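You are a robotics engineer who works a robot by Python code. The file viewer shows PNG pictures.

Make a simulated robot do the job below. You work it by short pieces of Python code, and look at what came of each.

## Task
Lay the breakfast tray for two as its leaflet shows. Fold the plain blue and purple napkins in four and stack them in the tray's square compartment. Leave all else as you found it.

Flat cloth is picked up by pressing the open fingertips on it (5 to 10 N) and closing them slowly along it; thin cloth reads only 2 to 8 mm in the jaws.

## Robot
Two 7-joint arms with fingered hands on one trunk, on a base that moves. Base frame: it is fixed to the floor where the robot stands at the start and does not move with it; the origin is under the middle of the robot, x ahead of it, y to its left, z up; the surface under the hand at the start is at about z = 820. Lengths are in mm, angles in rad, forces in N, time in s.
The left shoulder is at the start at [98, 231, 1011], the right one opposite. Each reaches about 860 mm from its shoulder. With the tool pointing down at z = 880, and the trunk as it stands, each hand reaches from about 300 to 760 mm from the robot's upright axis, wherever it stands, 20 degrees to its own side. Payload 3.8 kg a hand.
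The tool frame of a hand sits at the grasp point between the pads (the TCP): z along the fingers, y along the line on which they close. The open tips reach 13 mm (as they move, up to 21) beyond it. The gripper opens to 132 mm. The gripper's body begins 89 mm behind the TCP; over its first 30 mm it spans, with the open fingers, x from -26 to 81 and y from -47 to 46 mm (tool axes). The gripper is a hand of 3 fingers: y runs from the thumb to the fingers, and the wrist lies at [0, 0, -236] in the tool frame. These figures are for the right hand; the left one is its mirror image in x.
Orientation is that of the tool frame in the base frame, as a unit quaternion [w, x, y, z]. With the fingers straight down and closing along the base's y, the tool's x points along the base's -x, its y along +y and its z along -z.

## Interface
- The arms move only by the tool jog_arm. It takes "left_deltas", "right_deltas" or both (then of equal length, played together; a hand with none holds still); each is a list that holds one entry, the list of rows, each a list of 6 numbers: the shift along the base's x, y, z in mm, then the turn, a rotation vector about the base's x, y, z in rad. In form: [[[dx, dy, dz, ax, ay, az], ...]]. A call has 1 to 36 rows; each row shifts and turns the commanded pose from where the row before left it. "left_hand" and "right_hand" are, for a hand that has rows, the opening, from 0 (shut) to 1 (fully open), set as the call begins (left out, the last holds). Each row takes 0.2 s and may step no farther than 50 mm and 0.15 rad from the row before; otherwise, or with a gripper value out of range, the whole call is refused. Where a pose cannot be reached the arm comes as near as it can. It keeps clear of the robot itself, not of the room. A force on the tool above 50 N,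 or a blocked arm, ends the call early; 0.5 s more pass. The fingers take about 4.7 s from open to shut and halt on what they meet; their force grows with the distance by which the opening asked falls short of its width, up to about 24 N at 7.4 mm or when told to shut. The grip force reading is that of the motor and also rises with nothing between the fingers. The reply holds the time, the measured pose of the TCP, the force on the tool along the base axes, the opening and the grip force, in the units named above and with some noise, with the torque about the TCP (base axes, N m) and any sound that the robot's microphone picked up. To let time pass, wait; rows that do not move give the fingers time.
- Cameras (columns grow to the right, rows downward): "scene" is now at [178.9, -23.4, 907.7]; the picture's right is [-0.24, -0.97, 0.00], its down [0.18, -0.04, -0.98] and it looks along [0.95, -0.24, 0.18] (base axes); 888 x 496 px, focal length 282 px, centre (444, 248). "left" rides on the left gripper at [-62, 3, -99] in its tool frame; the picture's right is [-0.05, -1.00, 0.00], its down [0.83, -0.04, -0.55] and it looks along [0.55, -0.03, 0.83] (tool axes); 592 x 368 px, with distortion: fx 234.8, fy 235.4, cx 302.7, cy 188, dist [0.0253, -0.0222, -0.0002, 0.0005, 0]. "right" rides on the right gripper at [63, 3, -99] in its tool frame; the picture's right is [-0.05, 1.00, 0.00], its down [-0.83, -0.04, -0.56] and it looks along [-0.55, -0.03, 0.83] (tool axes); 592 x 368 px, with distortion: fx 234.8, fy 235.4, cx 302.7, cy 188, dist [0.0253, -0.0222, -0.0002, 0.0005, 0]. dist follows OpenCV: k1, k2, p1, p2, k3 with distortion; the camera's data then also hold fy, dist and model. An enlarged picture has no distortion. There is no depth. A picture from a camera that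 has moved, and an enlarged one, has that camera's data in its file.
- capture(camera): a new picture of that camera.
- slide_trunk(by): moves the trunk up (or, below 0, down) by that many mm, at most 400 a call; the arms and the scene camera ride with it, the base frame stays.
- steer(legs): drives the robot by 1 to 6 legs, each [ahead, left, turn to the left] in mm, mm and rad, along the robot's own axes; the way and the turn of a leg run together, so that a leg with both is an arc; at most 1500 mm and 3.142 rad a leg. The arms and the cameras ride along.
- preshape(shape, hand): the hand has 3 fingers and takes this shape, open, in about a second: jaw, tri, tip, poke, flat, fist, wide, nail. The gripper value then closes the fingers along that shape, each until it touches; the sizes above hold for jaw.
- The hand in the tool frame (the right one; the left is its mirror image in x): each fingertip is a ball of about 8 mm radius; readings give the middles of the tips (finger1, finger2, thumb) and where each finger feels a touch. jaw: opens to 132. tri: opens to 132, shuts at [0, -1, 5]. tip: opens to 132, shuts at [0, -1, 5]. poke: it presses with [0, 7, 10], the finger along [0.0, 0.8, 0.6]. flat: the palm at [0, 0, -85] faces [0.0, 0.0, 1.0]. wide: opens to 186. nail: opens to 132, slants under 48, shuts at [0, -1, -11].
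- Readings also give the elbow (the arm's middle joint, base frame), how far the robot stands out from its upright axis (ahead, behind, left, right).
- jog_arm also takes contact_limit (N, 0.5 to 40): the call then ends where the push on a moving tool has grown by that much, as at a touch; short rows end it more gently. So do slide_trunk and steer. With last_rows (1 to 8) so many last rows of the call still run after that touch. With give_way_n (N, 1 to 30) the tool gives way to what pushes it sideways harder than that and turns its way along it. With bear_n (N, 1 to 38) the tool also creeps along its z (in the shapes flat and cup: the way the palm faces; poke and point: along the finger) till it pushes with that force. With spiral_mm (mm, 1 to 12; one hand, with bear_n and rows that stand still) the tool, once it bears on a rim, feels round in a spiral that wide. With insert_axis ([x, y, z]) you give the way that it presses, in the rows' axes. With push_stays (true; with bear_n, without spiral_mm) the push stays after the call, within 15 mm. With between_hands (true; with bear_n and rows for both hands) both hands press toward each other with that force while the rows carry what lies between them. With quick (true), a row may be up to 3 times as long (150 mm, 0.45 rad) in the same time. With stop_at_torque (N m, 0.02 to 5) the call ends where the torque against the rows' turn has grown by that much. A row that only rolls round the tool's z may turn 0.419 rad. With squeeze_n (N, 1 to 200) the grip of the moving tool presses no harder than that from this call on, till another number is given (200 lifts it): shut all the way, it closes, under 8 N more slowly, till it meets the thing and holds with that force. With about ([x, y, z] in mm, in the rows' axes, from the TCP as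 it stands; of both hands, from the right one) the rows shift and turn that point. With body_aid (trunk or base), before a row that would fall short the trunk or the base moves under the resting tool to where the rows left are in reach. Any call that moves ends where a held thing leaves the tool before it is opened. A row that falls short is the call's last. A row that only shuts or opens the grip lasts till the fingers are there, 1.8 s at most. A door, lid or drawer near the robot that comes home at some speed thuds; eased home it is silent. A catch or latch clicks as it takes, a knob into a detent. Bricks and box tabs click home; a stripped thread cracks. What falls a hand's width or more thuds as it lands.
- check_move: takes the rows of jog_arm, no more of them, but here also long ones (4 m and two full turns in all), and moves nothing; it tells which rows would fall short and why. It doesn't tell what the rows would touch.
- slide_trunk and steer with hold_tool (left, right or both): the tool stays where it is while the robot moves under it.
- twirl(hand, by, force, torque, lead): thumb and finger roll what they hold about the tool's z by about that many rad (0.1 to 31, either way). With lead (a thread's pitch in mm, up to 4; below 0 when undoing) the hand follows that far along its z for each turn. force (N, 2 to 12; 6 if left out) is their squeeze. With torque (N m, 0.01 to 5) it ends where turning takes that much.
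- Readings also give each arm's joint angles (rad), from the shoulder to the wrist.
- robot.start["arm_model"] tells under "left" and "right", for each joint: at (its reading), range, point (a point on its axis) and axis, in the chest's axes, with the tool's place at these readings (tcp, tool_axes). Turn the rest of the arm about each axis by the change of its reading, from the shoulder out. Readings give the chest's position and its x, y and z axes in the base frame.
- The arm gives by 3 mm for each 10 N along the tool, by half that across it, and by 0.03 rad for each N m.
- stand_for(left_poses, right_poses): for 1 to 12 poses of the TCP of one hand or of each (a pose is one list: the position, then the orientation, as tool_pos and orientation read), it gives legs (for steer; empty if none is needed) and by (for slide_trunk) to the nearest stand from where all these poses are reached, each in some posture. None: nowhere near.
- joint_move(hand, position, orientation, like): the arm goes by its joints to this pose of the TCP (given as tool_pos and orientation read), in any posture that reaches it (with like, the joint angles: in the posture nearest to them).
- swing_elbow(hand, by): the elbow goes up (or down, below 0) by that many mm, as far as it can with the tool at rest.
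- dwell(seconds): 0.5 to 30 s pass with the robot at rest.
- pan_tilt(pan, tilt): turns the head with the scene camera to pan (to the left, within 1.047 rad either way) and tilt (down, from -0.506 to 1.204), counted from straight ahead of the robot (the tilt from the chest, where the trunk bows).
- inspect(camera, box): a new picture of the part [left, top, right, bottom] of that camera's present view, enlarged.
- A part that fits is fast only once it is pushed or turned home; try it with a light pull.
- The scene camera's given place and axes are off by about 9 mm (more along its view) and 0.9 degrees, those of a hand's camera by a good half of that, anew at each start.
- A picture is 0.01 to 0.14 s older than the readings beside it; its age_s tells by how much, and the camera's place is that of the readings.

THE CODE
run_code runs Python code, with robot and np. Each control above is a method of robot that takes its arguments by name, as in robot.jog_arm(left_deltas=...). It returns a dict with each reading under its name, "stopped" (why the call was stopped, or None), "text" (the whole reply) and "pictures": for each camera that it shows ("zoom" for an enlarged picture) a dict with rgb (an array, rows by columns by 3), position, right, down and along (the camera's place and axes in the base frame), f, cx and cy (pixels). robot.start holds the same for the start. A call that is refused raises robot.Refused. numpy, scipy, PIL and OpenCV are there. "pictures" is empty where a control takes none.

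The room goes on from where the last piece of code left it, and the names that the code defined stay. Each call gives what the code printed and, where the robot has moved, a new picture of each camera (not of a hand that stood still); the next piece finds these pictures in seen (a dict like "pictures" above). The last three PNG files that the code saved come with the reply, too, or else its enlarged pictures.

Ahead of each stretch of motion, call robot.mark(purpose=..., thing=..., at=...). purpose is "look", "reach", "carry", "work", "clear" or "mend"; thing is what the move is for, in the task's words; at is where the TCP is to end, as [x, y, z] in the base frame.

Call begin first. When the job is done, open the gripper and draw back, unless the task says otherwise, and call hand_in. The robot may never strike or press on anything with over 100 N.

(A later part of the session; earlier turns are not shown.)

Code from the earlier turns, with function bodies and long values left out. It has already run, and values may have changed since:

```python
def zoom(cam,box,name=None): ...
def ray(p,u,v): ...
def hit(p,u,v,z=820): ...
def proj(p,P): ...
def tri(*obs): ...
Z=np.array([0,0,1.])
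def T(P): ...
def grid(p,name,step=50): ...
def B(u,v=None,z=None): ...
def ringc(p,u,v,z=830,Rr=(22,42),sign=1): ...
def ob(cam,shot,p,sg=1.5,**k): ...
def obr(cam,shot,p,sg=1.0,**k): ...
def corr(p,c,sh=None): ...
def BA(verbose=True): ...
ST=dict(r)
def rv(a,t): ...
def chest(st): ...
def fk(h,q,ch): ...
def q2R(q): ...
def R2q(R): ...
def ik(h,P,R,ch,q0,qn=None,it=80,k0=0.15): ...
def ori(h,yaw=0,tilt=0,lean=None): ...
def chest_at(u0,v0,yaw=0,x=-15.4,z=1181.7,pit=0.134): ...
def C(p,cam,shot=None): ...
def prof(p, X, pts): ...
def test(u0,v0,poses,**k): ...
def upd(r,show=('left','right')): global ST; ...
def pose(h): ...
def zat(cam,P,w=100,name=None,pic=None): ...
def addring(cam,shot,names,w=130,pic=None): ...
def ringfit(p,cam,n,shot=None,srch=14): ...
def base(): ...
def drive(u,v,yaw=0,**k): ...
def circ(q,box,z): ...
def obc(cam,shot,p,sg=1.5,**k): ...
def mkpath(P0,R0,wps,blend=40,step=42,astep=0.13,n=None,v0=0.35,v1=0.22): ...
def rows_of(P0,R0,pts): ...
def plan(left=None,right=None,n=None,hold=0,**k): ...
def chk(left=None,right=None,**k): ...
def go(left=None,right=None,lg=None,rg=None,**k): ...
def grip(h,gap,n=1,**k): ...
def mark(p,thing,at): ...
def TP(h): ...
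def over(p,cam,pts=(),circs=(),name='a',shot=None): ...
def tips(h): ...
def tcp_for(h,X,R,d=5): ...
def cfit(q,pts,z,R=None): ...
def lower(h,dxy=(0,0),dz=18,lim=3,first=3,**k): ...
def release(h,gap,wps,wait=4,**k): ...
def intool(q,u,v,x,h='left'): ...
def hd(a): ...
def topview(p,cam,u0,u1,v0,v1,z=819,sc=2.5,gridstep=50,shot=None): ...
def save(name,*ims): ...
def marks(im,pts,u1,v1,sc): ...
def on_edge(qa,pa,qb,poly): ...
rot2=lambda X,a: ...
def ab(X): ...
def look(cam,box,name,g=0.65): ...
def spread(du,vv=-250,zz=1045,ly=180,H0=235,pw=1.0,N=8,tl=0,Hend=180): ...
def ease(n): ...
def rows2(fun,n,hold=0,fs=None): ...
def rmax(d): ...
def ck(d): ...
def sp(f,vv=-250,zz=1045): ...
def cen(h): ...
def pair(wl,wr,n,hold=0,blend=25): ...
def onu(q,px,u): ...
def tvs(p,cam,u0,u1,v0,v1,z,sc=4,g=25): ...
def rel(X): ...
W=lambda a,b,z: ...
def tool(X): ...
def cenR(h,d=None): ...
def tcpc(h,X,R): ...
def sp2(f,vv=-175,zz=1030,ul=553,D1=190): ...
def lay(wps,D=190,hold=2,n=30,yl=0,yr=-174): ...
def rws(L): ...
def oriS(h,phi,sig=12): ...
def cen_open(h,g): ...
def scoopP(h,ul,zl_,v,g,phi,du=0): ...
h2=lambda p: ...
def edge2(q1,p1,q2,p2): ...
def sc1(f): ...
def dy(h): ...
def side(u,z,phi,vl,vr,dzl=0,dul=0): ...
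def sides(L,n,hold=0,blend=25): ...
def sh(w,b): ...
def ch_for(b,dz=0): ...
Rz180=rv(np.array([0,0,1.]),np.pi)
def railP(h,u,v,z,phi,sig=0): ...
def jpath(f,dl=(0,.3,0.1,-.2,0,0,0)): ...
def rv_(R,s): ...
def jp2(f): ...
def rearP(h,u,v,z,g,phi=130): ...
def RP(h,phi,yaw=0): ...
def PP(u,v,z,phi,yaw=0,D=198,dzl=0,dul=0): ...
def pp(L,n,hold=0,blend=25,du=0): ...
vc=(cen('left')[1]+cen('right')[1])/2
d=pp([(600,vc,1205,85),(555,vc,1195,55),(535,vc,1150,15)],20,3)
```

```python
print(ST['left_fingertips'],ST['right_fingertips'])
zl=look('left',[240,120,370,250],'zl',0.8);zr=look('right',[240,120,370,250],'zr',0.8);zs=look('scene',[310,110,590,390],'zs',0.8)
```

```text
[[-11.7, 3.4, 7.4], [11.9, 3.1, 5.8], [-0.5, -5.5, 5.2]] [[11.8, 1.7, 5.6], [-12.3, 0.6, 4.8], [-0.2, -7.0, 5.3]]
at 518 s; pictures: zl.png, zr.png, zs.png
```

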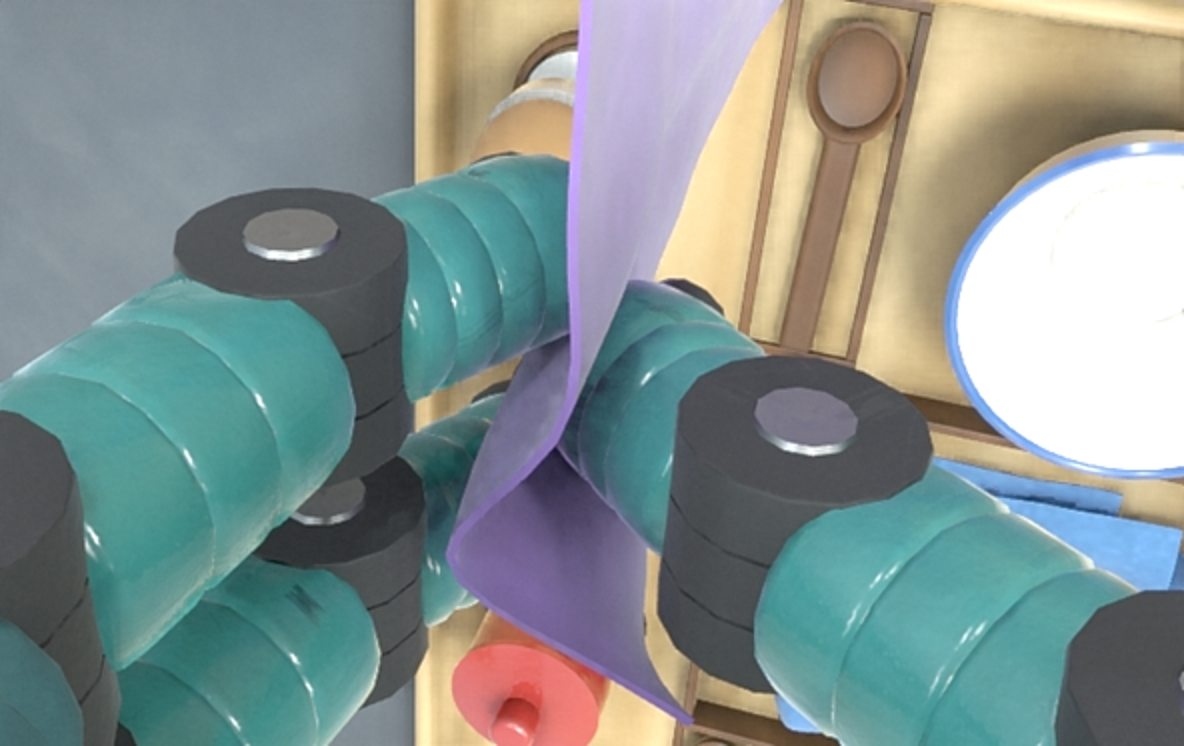

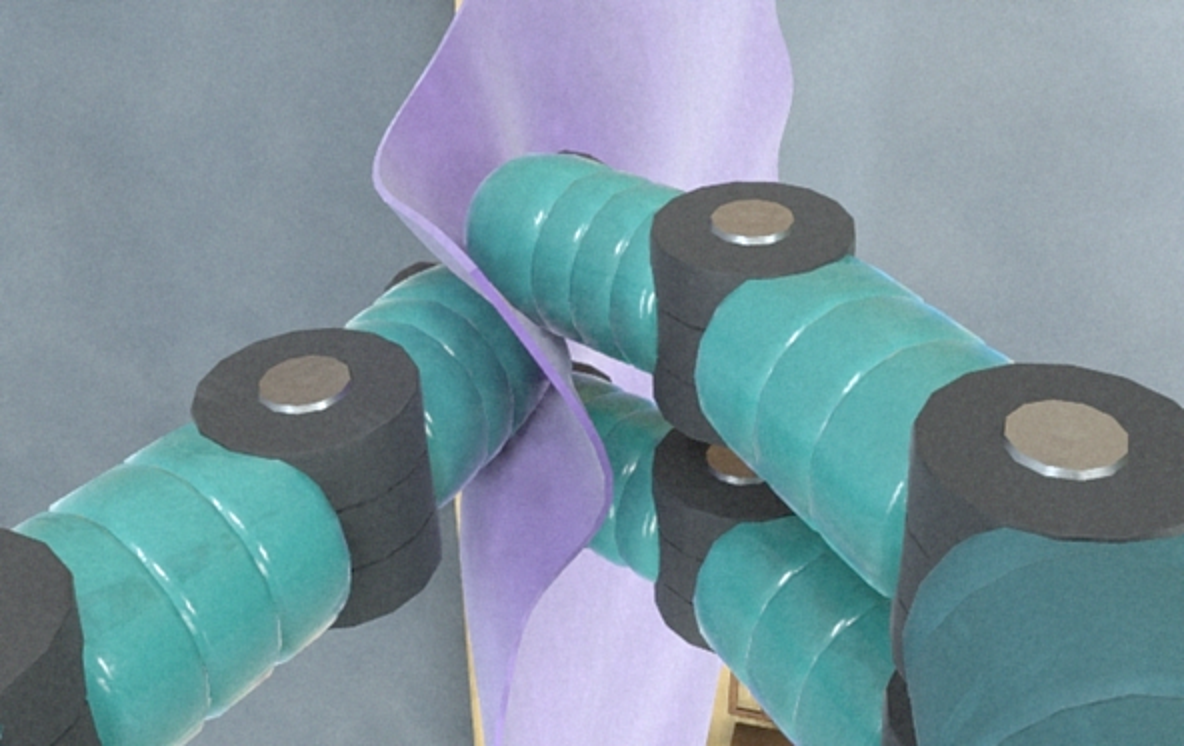

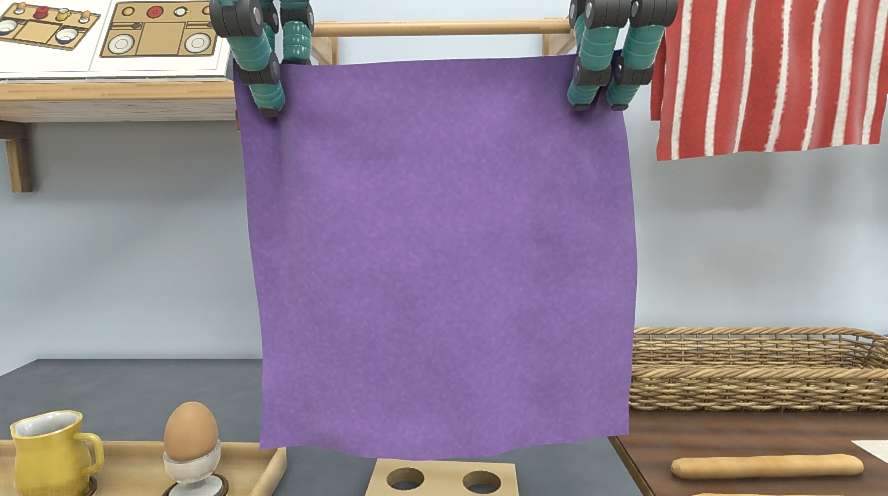

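```python
qs=C(zs,'scene');pr=C(seen['right'],'right');pl=C(seen['left'],'left')
X,e=tri((qs,629,434),(pr,334,63));print('BR',T(X),e)
for nm,p in[('TL',(232,58)),('TR',(622,48)),('BL',(260,448)),('BR',(629,434)),('Bmid',(440,460)),('Tmid',(440,61)),('thumbL',(268,97)),('fR1',(582,95)),('fR2',(621,92))]:
    o,d=ray(qs,*p);o=T(o);d=T(d);print(nm,(o+d*(533-o[0])/d[0]).round())
print(T(tips('left')),T(tips('right')))
```

```text
BR [ 545.2 -377.2  923.2] [1.8, 1.8]
TL [ 533. -124. 1173.]
TR [ 533. -359. 1175.]
BL [ 533. -126.  919.]
BR [ 533. -374.  929.]
Bmid [ 533. -248.  910.]
Tmid [ 533. -250. 1169.]
thumbL [ 533. -145. 1149.]
fR1 [ 533. -336. 1148.]
fR2 [ 533. -360. 1150.]
[[ 539.5 -161.  1149.9]
 [ 538.9 -137.4 1151.4]
 [ 530.4 -149.8 1149.8]] [[ 530.7 -358.3 1149.2]
 [ 531.5 -334.2 1150.2]
 [ 539.  -346.3 1151.7]]
at 518 s; pictures: none, as the robot has not moved
```

```python
UC=456;DD=194
L1=[(505,-240,1130,8,-30,DD),(475,-205,1105,2,-60,DD),(UC,-150,1082,0,-90,DD),(UC,-128,1064,0,-90,DD)]
L2=[(UC,-165,1041,3,-90,DD),(UC,-225,1021,8,-90,DD),(UC,-255,1016,10,-90,DD)]
L3=[(UC,-290,965,14,-90,DD),(UC,-312,925,18,-90,DD),(UC,-240,895,24,-90,DD),(UC,-203,836,28,-90,DD)]
d=pp(L1+L2+L3,36,0,15);ck(d)
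d=pp(L1,20,3,25);ck(d)
```

```text
{'left_deltas': (np.float64(25.0), np.float64(0.098)), 'right_deltas': (np.float64(25.0), np.float64(0.098))} ['every row is in reach']
{'left_deltas': (np.float64(12.0), np.float64(0.098)), 'right_deltas': (np.float64(21.0), np.float64(0.098))} ['every row is in reach']
at 518 s; pictures: scene
```

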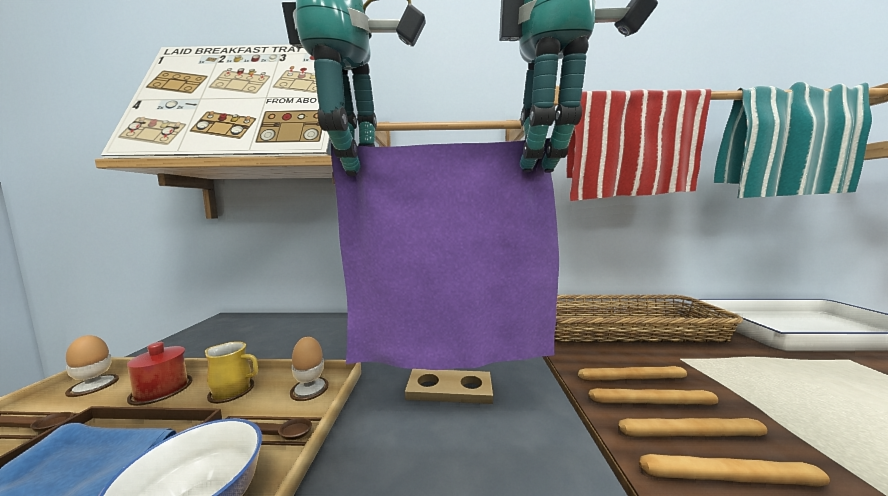

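```python
mark('carry','purple napkin',[UC-DD/2,-128,1074])
robot.pan_tilt(pan=0,tilt=0.55)
d=pp(L1,20,4,25)
upd(robot.jog_arm(**d));print(dy('left'),dy('right'),cen('left'),cen('right'))
zs=look('scene',[100,40,460,440],'zs',0.8)
```

```text
t=523.7 stop=None
 left T[ 553.1 -124.8 1069.4] F[-0.3 -0.7  0.2] gap 0.0 gf 9.7 q [1.7, 0.75, -1.12, 1.26, 1.63, -1.78, -0.68] elb[ 346.   81. 1243.]
 right T[ 355.5 -121.9 1073.9] F[-0.4 -0.7  0.4] gap 0.0 gf 9.5 q [2.02, 0.33, -1.29, 1.51, 1.88, -1.56, 0.04] elb[ 341. -421. 1303.]
  left_mean force: [-0.39, -0.73, 0.06] | right_mean force: [-0.38, -0.25, 0.35] | left joints allow a turn about the tool's z of: [2.269, -3.665] | right joints allow a turn about the tool's z of: [3.491, -2.967]
[8.6 8.6] [8.7 7.6] [ 552.8 -127.  1063.9] [ 358.9 -127.6 1063.6]
at 524 s; pictures: scene, right, left, zs.png
```

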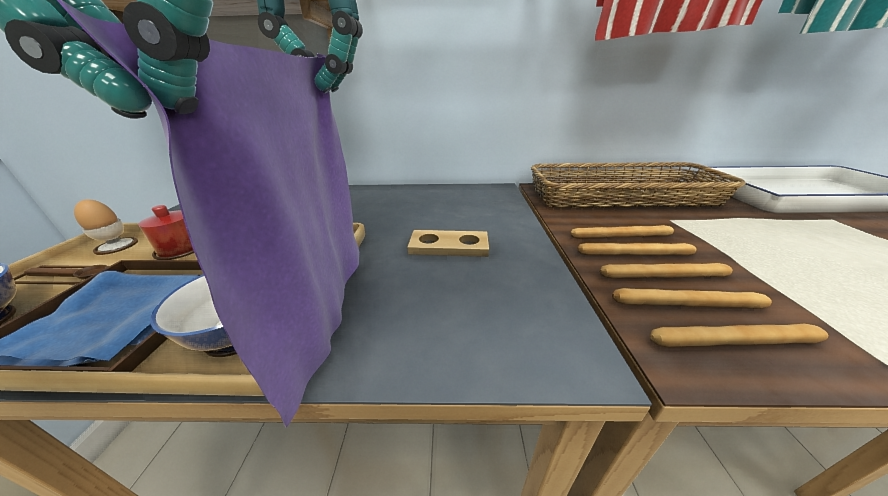

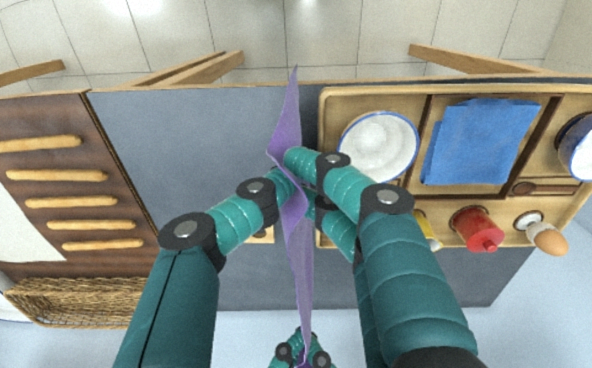

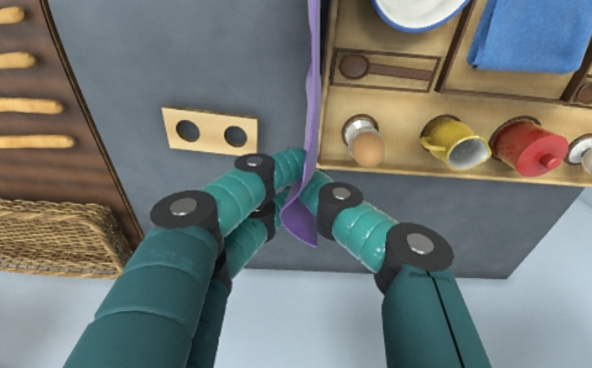

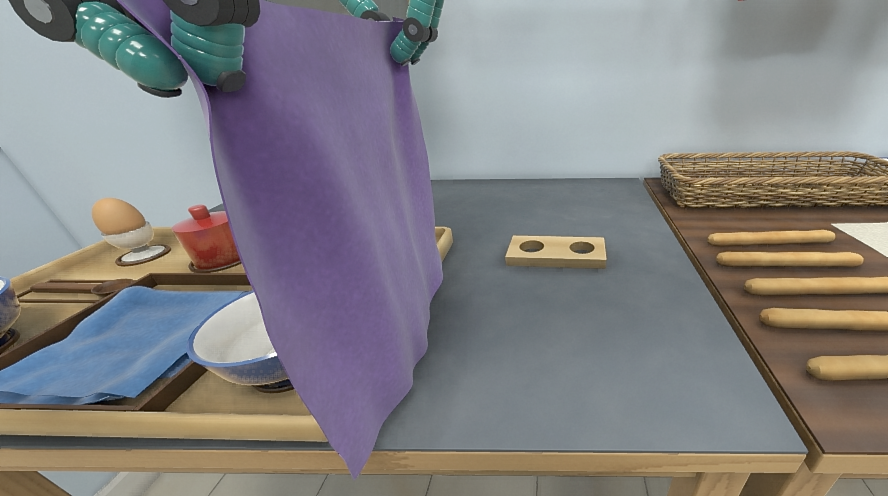

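```python
ps=C(seen['scene'],'scene');pr=C(seen['right'],'right');pl=C(seen['left'],'left');qs=C(zs,'scene')
X,e=tri((qs,356,478),(pr,296,65));print('near bottom',T(X),e)
for v in(-125,-130):
    o,d=ray(qs,356,478);o=T(o);d=T(d);print((o+d*(v-o[1])/d[1]).round())
    o,d=ray(qs,443,272);o=T(o);d=T(d);print('far',(o+d*(v-o[1])/d[1]).round())
print('edge scene',T(hit(qs,500,451,817)),'edge right',T(hit(pr,240,86,817)),'egg board',T(hit(qs,560,267,817)))
```

```text
near bottom [ 330.8 -125.3  835.8] [0.3, 0.3]
[ 331. -125.  836.]
far [ 538. -125.  853.]
[ 326. -130.  845.]
far [ 525. -130.  861.]
edge scene [ 358.6 -209.4  817. ] edge right [ 356.4 -206.2  817. ] egg board [ 602.2 -254.8  817. ]
at 524 s; pictures: none, as the robot has not moved
```

```python
UC=459
L2=[(UC,-165,1041,3,-90,DD),(UC,-225,1021,8,-90,DD),(UC,-262,1012,10,-90,DD)]
d=pp(L2,12,2,20)
if ck(d):
    mark('work','purple napkin',[UC-DD/2,-262,1022])
    upd(robot.jog_arm(**d));print(dy('left'),dy('right'),cen('left'),cen('right'))
    zs=look('scene',[290,180,610,450],'zs',0.8)
```

```text
{'left_deltas': (np.float64(15.0), np.float64(0.021)), 'right_deltas': (np.float64(15.0), np.float64(0.021))} ['every row is in reach']
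t=527.4 stop=None
 left T[ 556.  -259.3 1017.1] F[-0.6 -0.8  0.2] gap 0.0 gf 10.1 q [1.66, 0.49, -1.12, 1.12, 1.61, -1.57, -0.6] elb[ 364.    7. 1208.]
 right T[ 359.  -254.8 1021.2] F[-0.2 -0.1  0.2] gap 0.0 gf 10.3 q [1.93, 0.58, -1.42, 1.84, 1.84, -1.59, 0.06] elb[ 349. -510. 1292.]
  left_mean force: [-0.82, -0.59, 0.17] | right_mean force: [-0.17, -0.01, 0.22] | left joints allow a turn about the tool's z of: [2.269, -3.665] | right joints allow a turn about the tool's z of: [3.665, -2.967]
[8.6 8.6] [8.7 7.6] [ 555.7 -262.5 1012.1] [ 362.4 -262.3 1012.1]
at 528 s; pictures: scene, right, left, zs.png
```

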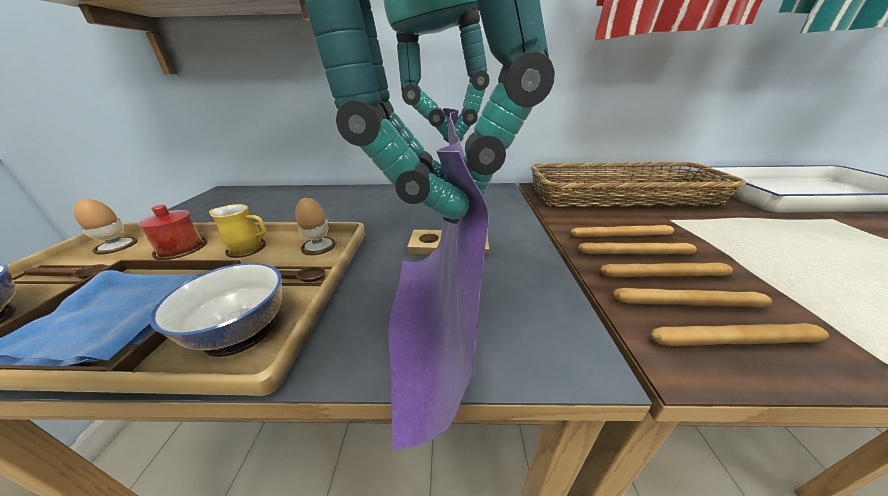

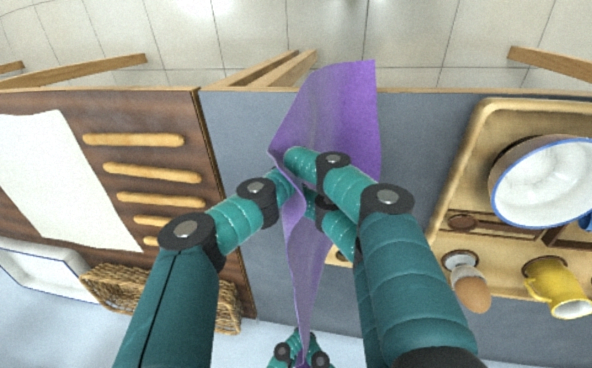

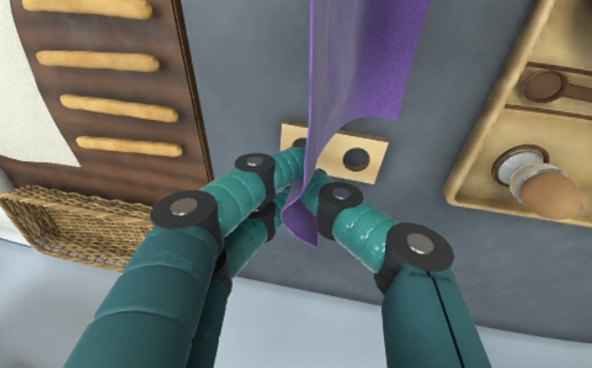

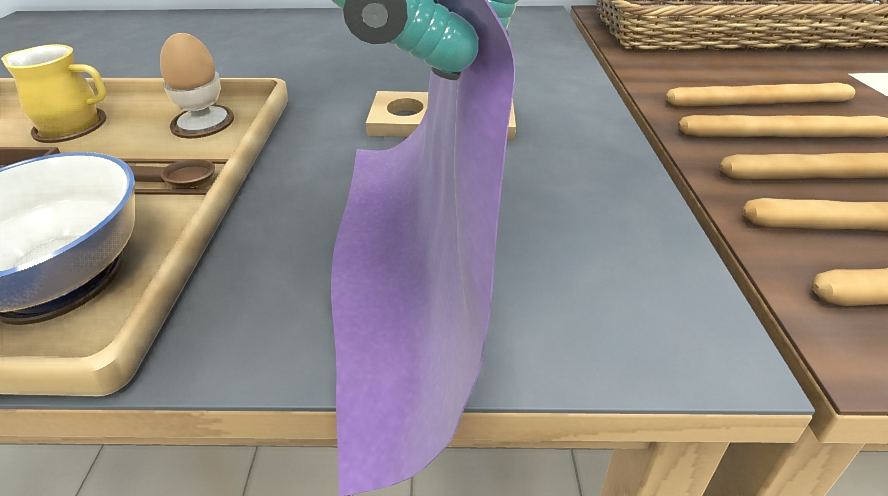

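```python
ps=C(seen['scene'],'scene');pr=C(seen['right'],'right');pl=C(seen['left'],'left');qs=C(zs,'scene')
X,e=tri((ps,393.5,450),(pr,375,60));print('near corner',T(X),e)
print('scene',[T(hit(qs,*p,819)).round().tolist() for p in[(357,150),(332,280),(337,410)]],T(hit(ps,393.5,450,819)))
print('left',T(hit(pl,398,120,819)),T(hit(pl,428,10,819)),'right',T(hit(pr,377,92,819)),T(hit(pr,381,160,819)))
print('tips in scene',proj(ps,tips('right')),proj(ps,tips('left')))
save('tv',topview(seen['scene'],'scene',311,620,-380,-130,z=819,sc=2.5,gridstep=25))
```

```text
near corner [ 329.2 -204.3  800.7] [0.4, 0.4]
scene [[581.0, -178.0, 819.0], [438.0, -183.0, 819.0], [358.0, -200.0, 819.0]] [ 321.2 -207.3  819. ]
left [ 573.9 -185.4  819. ] [ 471.4 -185.8  819. ] right [ 360.1 -199.7  819. ] [ 447.3 -182.6  819. ]
tips in scene [[461.9 198.2]
 [461.8 181.2]
 [477.  186.6]] [[462.7 131.8]
 [461.8 128.3]
 [454.6 131. ]]
at 528 s; pictures: tv.png
```

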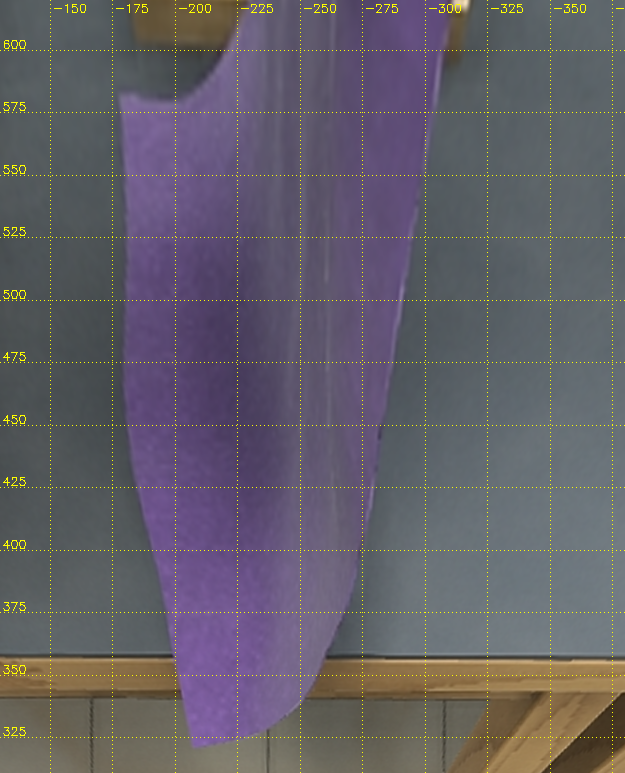

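```python
L3=[(UC,-282,970,12,-90,DD),(UC,-313,926,15,-90,DD)]+[(UC,-302+100*np.sin(a),823+100*np.cos(a),17+13*a/1.4,-90,DD) for a in np.radians([15,35,55,70])]+[(UC,-204,841,30,-90,DD)]
d=pp(L3,28,2,10)
if ck(d):
    mark('work','purple napkin',[UC-DD/2,-198,850])
    upd(robot.jog_arm(**d));print(dy('left'),dy('right'),cen('left'),cen('right'))
    zs=look('scene',[320,210,600,470],'zs',0.8)
    ps=robot.capture(camera='scene')['pictures']['scene']
    save('tv',topview(ps,'scene',311,620,-380,-130,z=820,sc=2.5,gridstep=25))
```

```text
{'left_deltas': (np.float64(10.0), np.float64(0.02)), 'right_deltas': (np.float64(10.0), np.float64(0.02))} ['every row is in reach']
t=533.6 stop=None
 left T[ 556.1 -198.5  843.9] F[-1.  -1.6  0.5] gap 0.0 gf 10.1 q [1.18, 0.64, -1.02, 1.21, 1.62, -1.17, -0.92] elb[ 321.   99. 1079.]
 right T[ 357.9 -193.6  846.8] F[ 0.3 -0.2  0.7] gap 0.0 gf 10.3 q [1.75, -0.01, -1.7, 1.24, 1.67, -1.66, 0.01] elb[ 331. -350. 1172.]
  left_mean force: [-1.48, -1.32, 0.56] | right_mean force: [0.37, -0.15, 0.54] | left joints allow a turn about the tool's z of: [2.094, -3.84] | right joints allow a turn about the tool's z of: [2.967, -2.967]
[8.6 8.6] [9.2 8.1] [ 555.8 -203.3  840.3] [ 360.9 -203.5  841.6]
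at 534 s; pictures: scene, right, left, zs.png, tv.png
```

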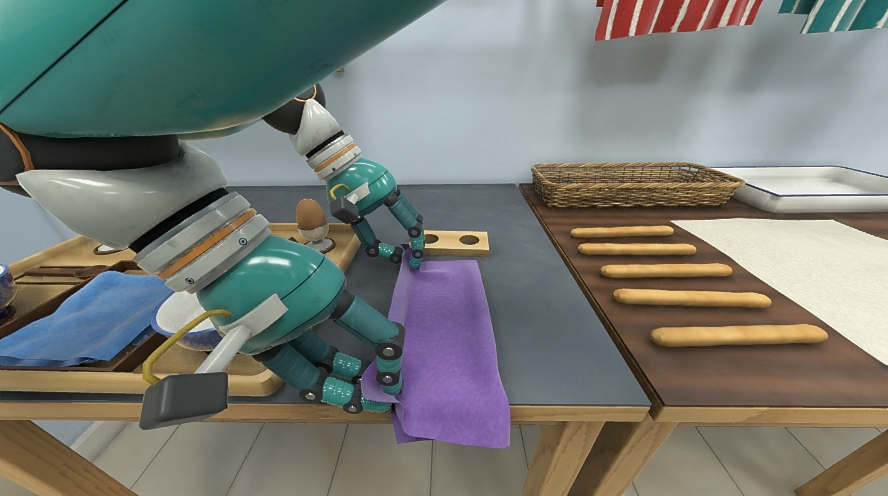

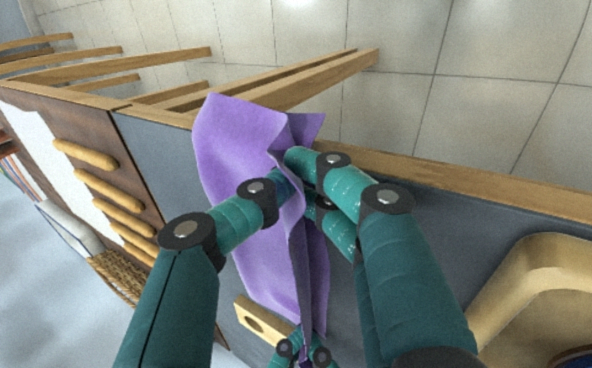

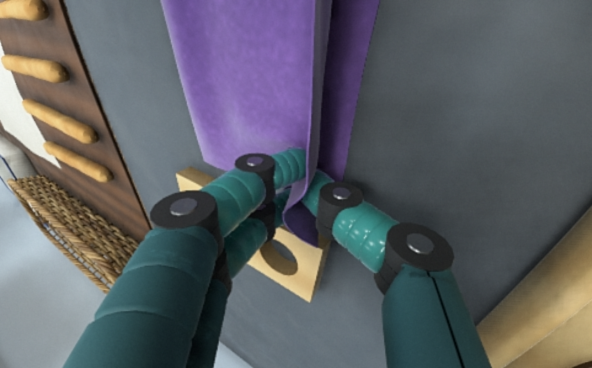

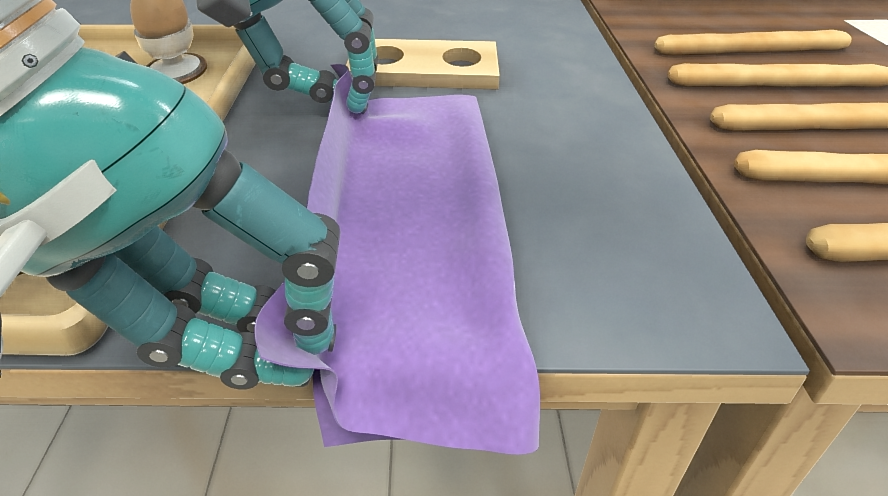

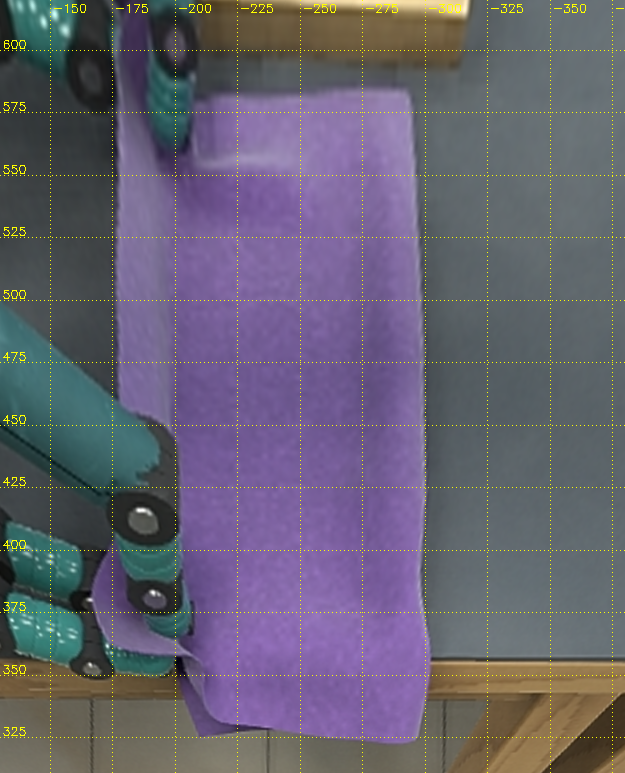

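```python
L=[(0,0,1),(0,0,1),(0,1,1),(0,4,1),(0,6,1),(0,7,1),(0,7,2),(0,6,5),(0,5,12),(0,3,16),(0,2,16),(0,1,10)]
mark('clear','purple napkin',TP('right')+np.sum(L,0))
upd(robot.jog_arm(left_deltas=rws(L),right_deltas=rws(L),left_hand=32/132,right_hand=32/132))
zs=look('scene',[320,210,600,470],'zs',0.8)
ps=robot.capture(camera='scene')['pictures']['scene']
save('tv',topview(ps,'scene',311,620,-380,-130,z=820,sc=2.5,gridstep=25))
zr=look('right',[160,50,350,200],'zr',0.9)
```

```text
t=537.0 stop=None
 left T[ 556.1 -156.9  912.1] F[-0.7 -1.5  0.3] gap 32.1 gf 0.0 q [1.23, 0.79, -0.98, 1.32, 1.71, -1.27, -0.9] elb[ 316.  137. 1115.]
 right T[ 357.9 -151.7  914.7] F[-0.4 -0.2  0.5] gap 31.9 gf 0.0 q [1.87, -0.08, -1.6, 1.11, 1.76, -1.78, -0.04] elb[ 316. -318. 1206.]
  left joints allow a turn about the tool's z of: [2.094, -4.363] | right joints allow a turn about the tool's z of: [3.142, -2.967]
at 537 s; pictures: scene, right, left, zs.png, tv.png, zr.png
```

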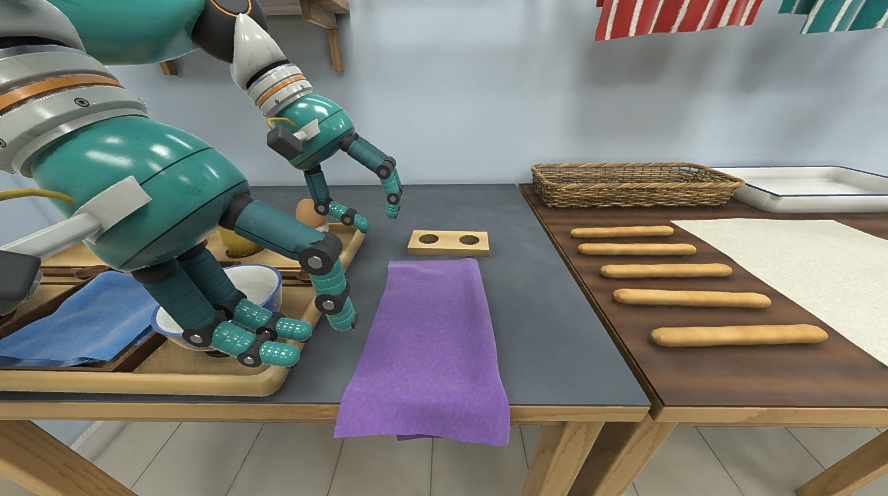

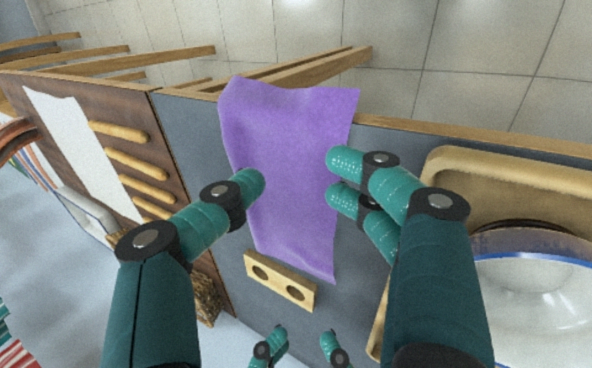

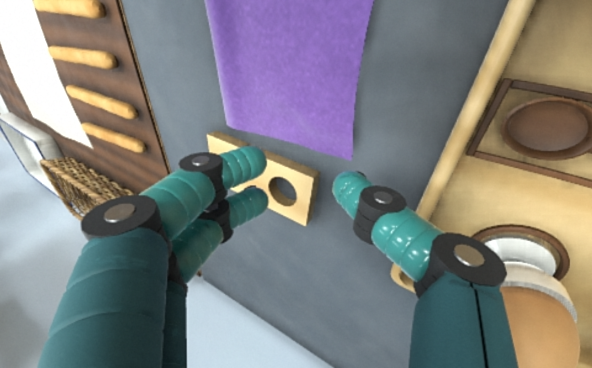

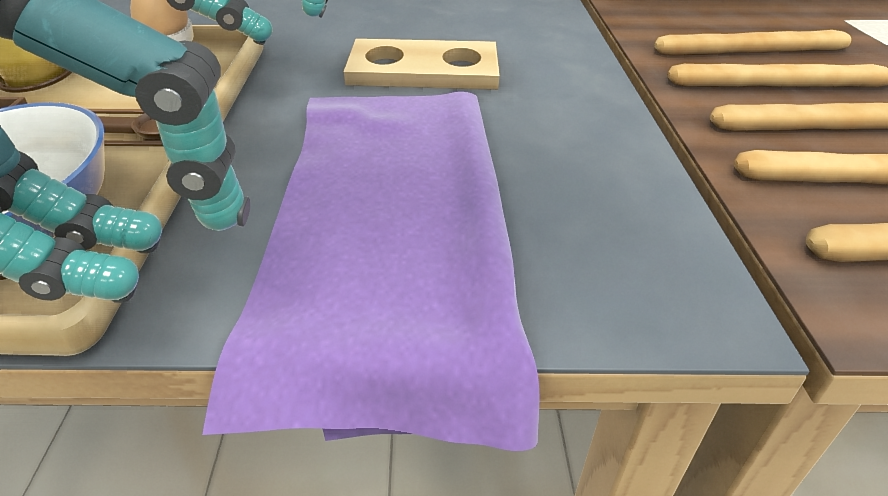

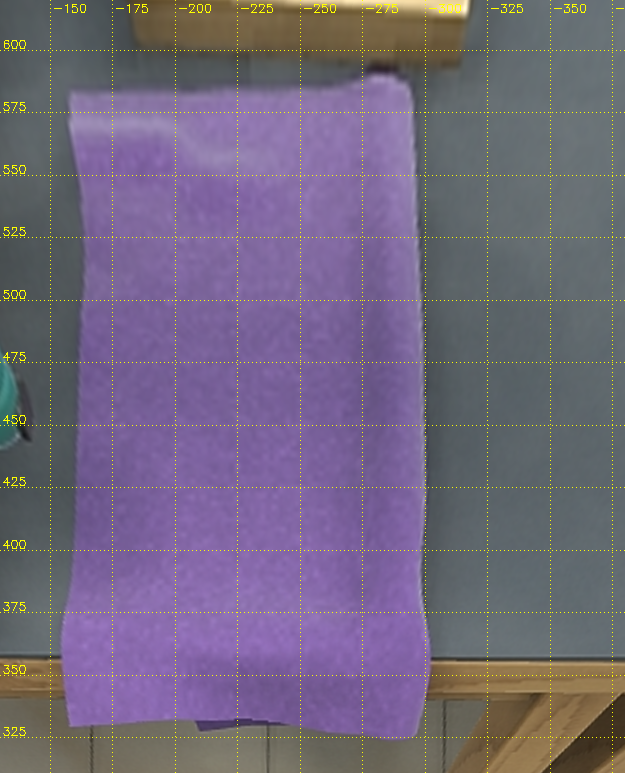

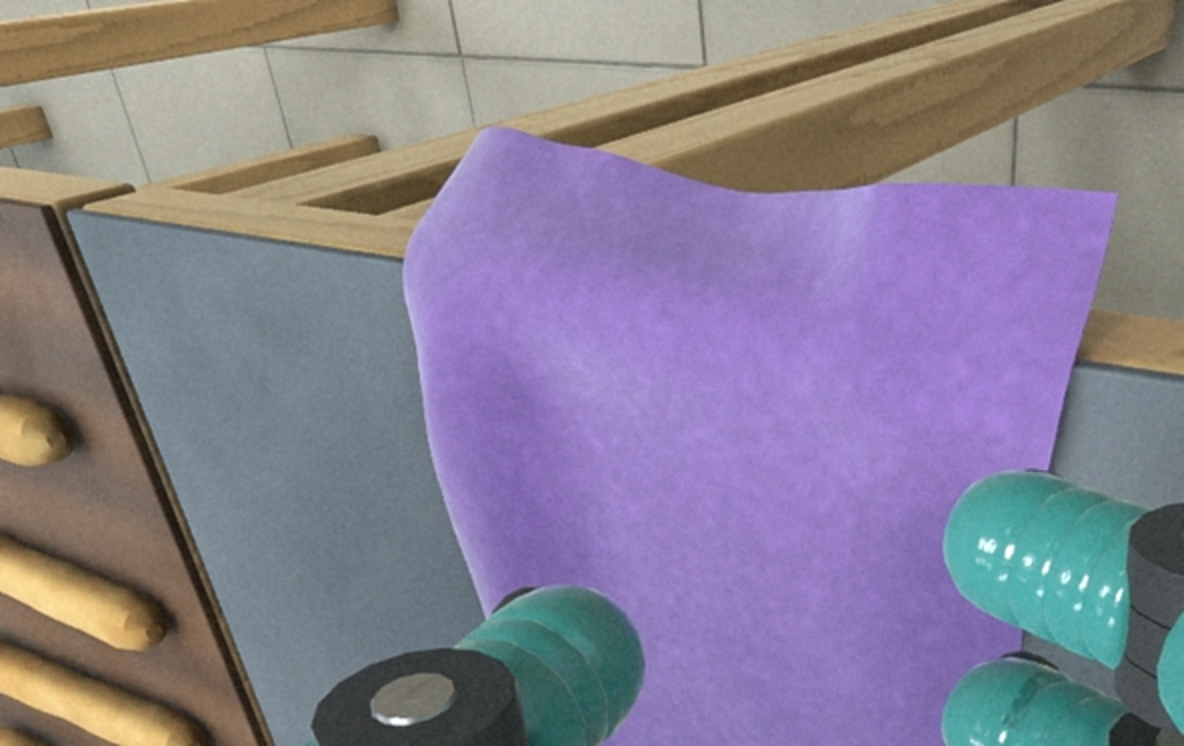

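```python
qsP=C(zs,'scene');qrP=C(zr,'right')
for nm,a,b in[('topcorner',(203,435),(1116,193)),('fold',(530,449),(492,127))]:
    X,e=tri((qsP,*a),(qrP,*h2(b)));print(nm,T(X),e)
mark('reach','purple napkin',[320,-285,865])
drive(-180,-245)
zs=zat('scene',B([335,-230,812]),140,'zs')
```

```text
topcorner [ 334.  -154.9  811.3] [0.5, 0.5]
fold [ 334.3 -296.9  796.3] [1.1, 1.1]
t=539.2 stop=None
 left T[ 366.  -148.4  911. ] F[-0.8 -1.4  0.2] gap 32.1 gf 0.0 q [1.23, 0.79, -0.98, 1.32, 1.71, -1.27, -0.9] elb[ 124.  143. 1115.]
 right T[ 168.  -144.6  913.9] F[-0.3  0.1  0.7] gap 31.9 gf 0.1 q [1.87, -0.08, -1.6, 1.11, 1.76, -1.78, -0.04] elb[ 126. -312. 1205.]
base [-178.792, -246.56, 0.004]
at 539 s; pictures: scene, right, left, zs.png
```

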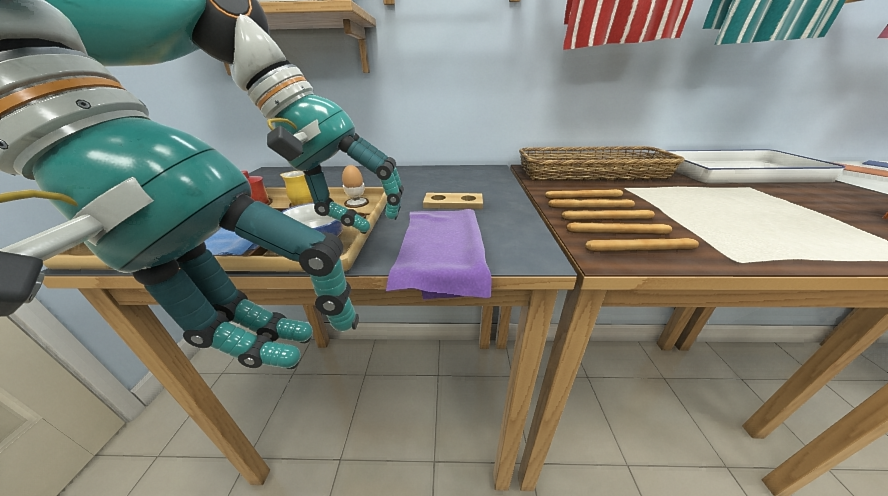

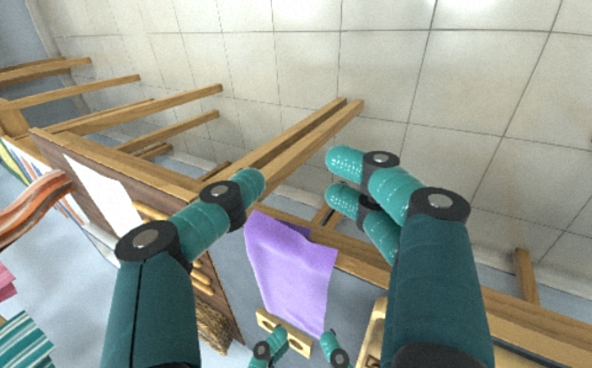

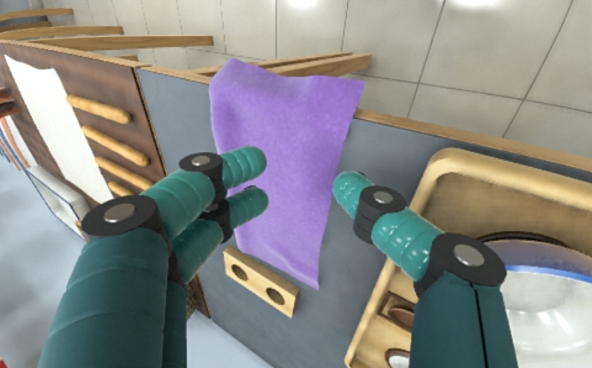

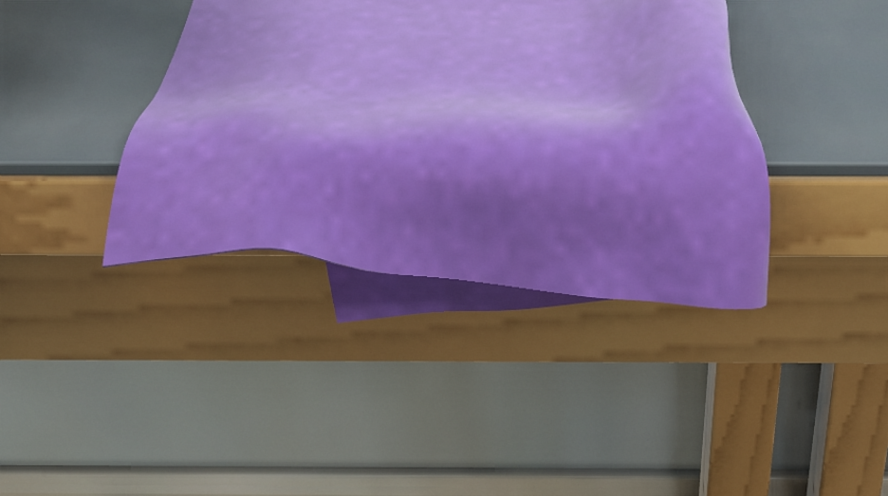

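```python
qs=C(zs,'scene')
for nm,a,b in[('topcorner',(203,435),(103,266)),('fold',(530,449),(758,309)),('lowcorner',(326,440),(338,322))]:
    X,e=tri((qsP,*a),(qs,*b));print(nm,T(X),e)
zr=look('right',[235,195,350,275],'zr',0.8);zl=look('left',[200,45,375,150],'zl',0.9)
```

```text
topcorner [ 335.2 -153.5  807.8] [0.0, 0.0]
fold [ 336.6 -298.8  793.9] [1.1, 1.1]
lowcorner [ 344.8 -203.7  783. ] [0.1, 0.1]
at 539 s; pictures: zr.png, zl.png
```

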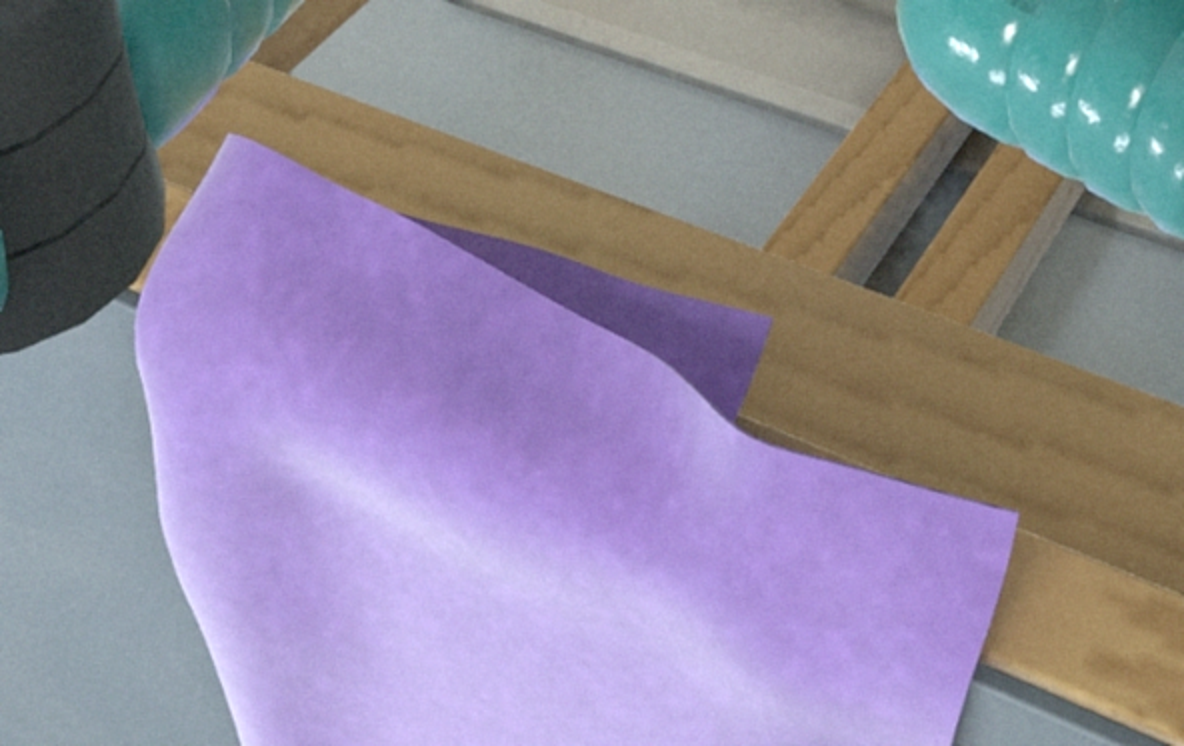

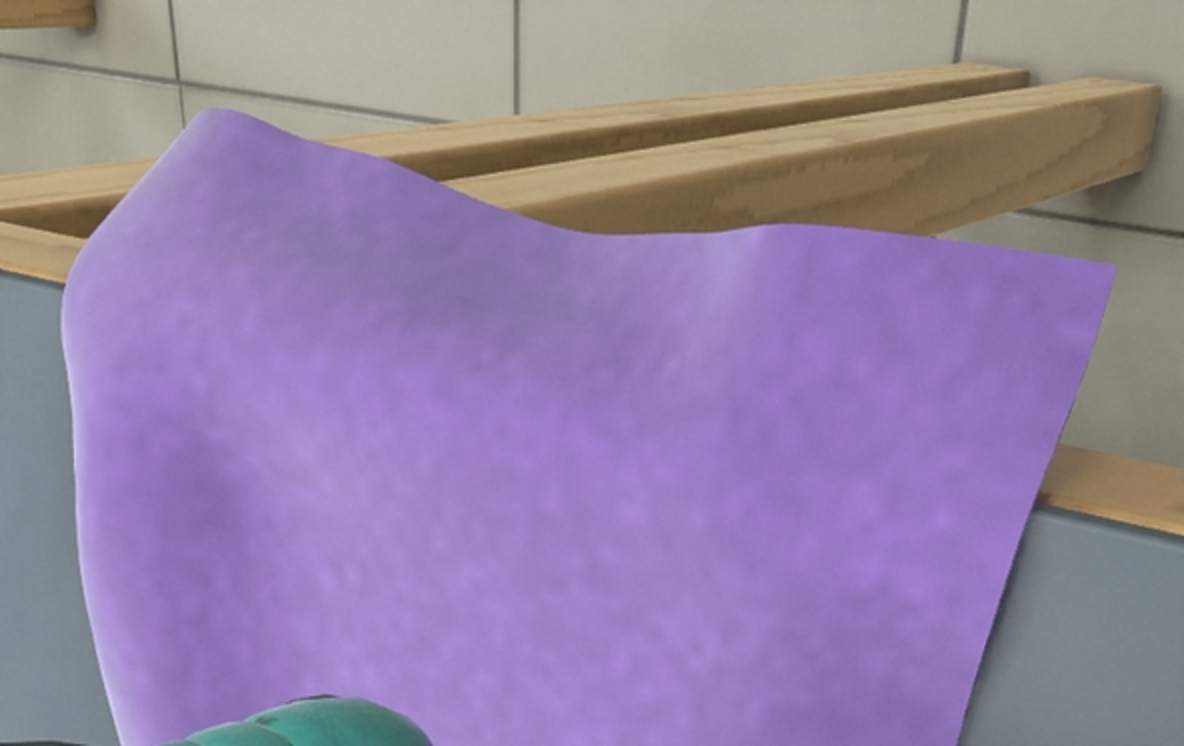

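```python
wl=[scoopP('left',300,880,-165,55,40),scoopP('left',296,805,-168,55,45)];wr=[scoopP('right',260,850,-240,55,40),scoopP('right',298,800,-243,55,45)]
t=chk(left=wl,right=wr)
if 'every row' in t:
    mark('mend','purple napkin',wr[-1][0])
    go(left=wl,right=wr,lg=55,rg=55,n=18,hold=1)
    print(T(tips('left')),T(tips('right')))
    zr=look('right',[230,70,400,260],'zr',0.9);zl=look('left',[190,100,370,290],'zl',0.9);zs=zat('scene',B([335,-230,812]),140,'zs')
```

```text
20 rows: every row is in reach
left fingertips at the last pose, as now bent (base frame): [[262.0, -225.0, 815.0], [253.0, -247.0, 818.0], [291.0, -244.0, 852.0]]
right fingertips at the last pose, as now bent (base frame): [[233.0, -324.0, 807.0], [234.0, -300.0, 811.0], [266.0, -320.0, 844.0]]
t=543.6 stop=None
 left T[ 319.7 -167.5  837.2] F[-4.9 -3.1  0.9] gap 55.0 gf 0.0 q [1.17, 0.83, -1.47, 2.02, 0.28, -1.12, -1.44] elb[ 105.  161. 1091.]
 right T[ 313.4 -248.7  829.7] F[-0.1 -0.5  0.3] gap 54.3 gf 0.1 q [1.77, 0.48, -2.13, 1.9, 0.36, -1.02, -0.71] elb[ 173. -494. 1217.]
  left joints allow a turn about the tool's z of: [2.793, -4.014] | right joints allow a turn about the tool's z of: [5.411, -2.967]
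[[ 297.1 -156.6  805.1]
 [ 293.4 -180.7  807.7]
 [ 346.1 -168.4  858. ]] [[ 298.9 -254.7  798.3]
 [ 294.9 -231.2  801.7]
 [ 347.  -243.8  852.4]]
at 544 s; pictures: scene, right, left, zr.png, zl.png, zs.png
```

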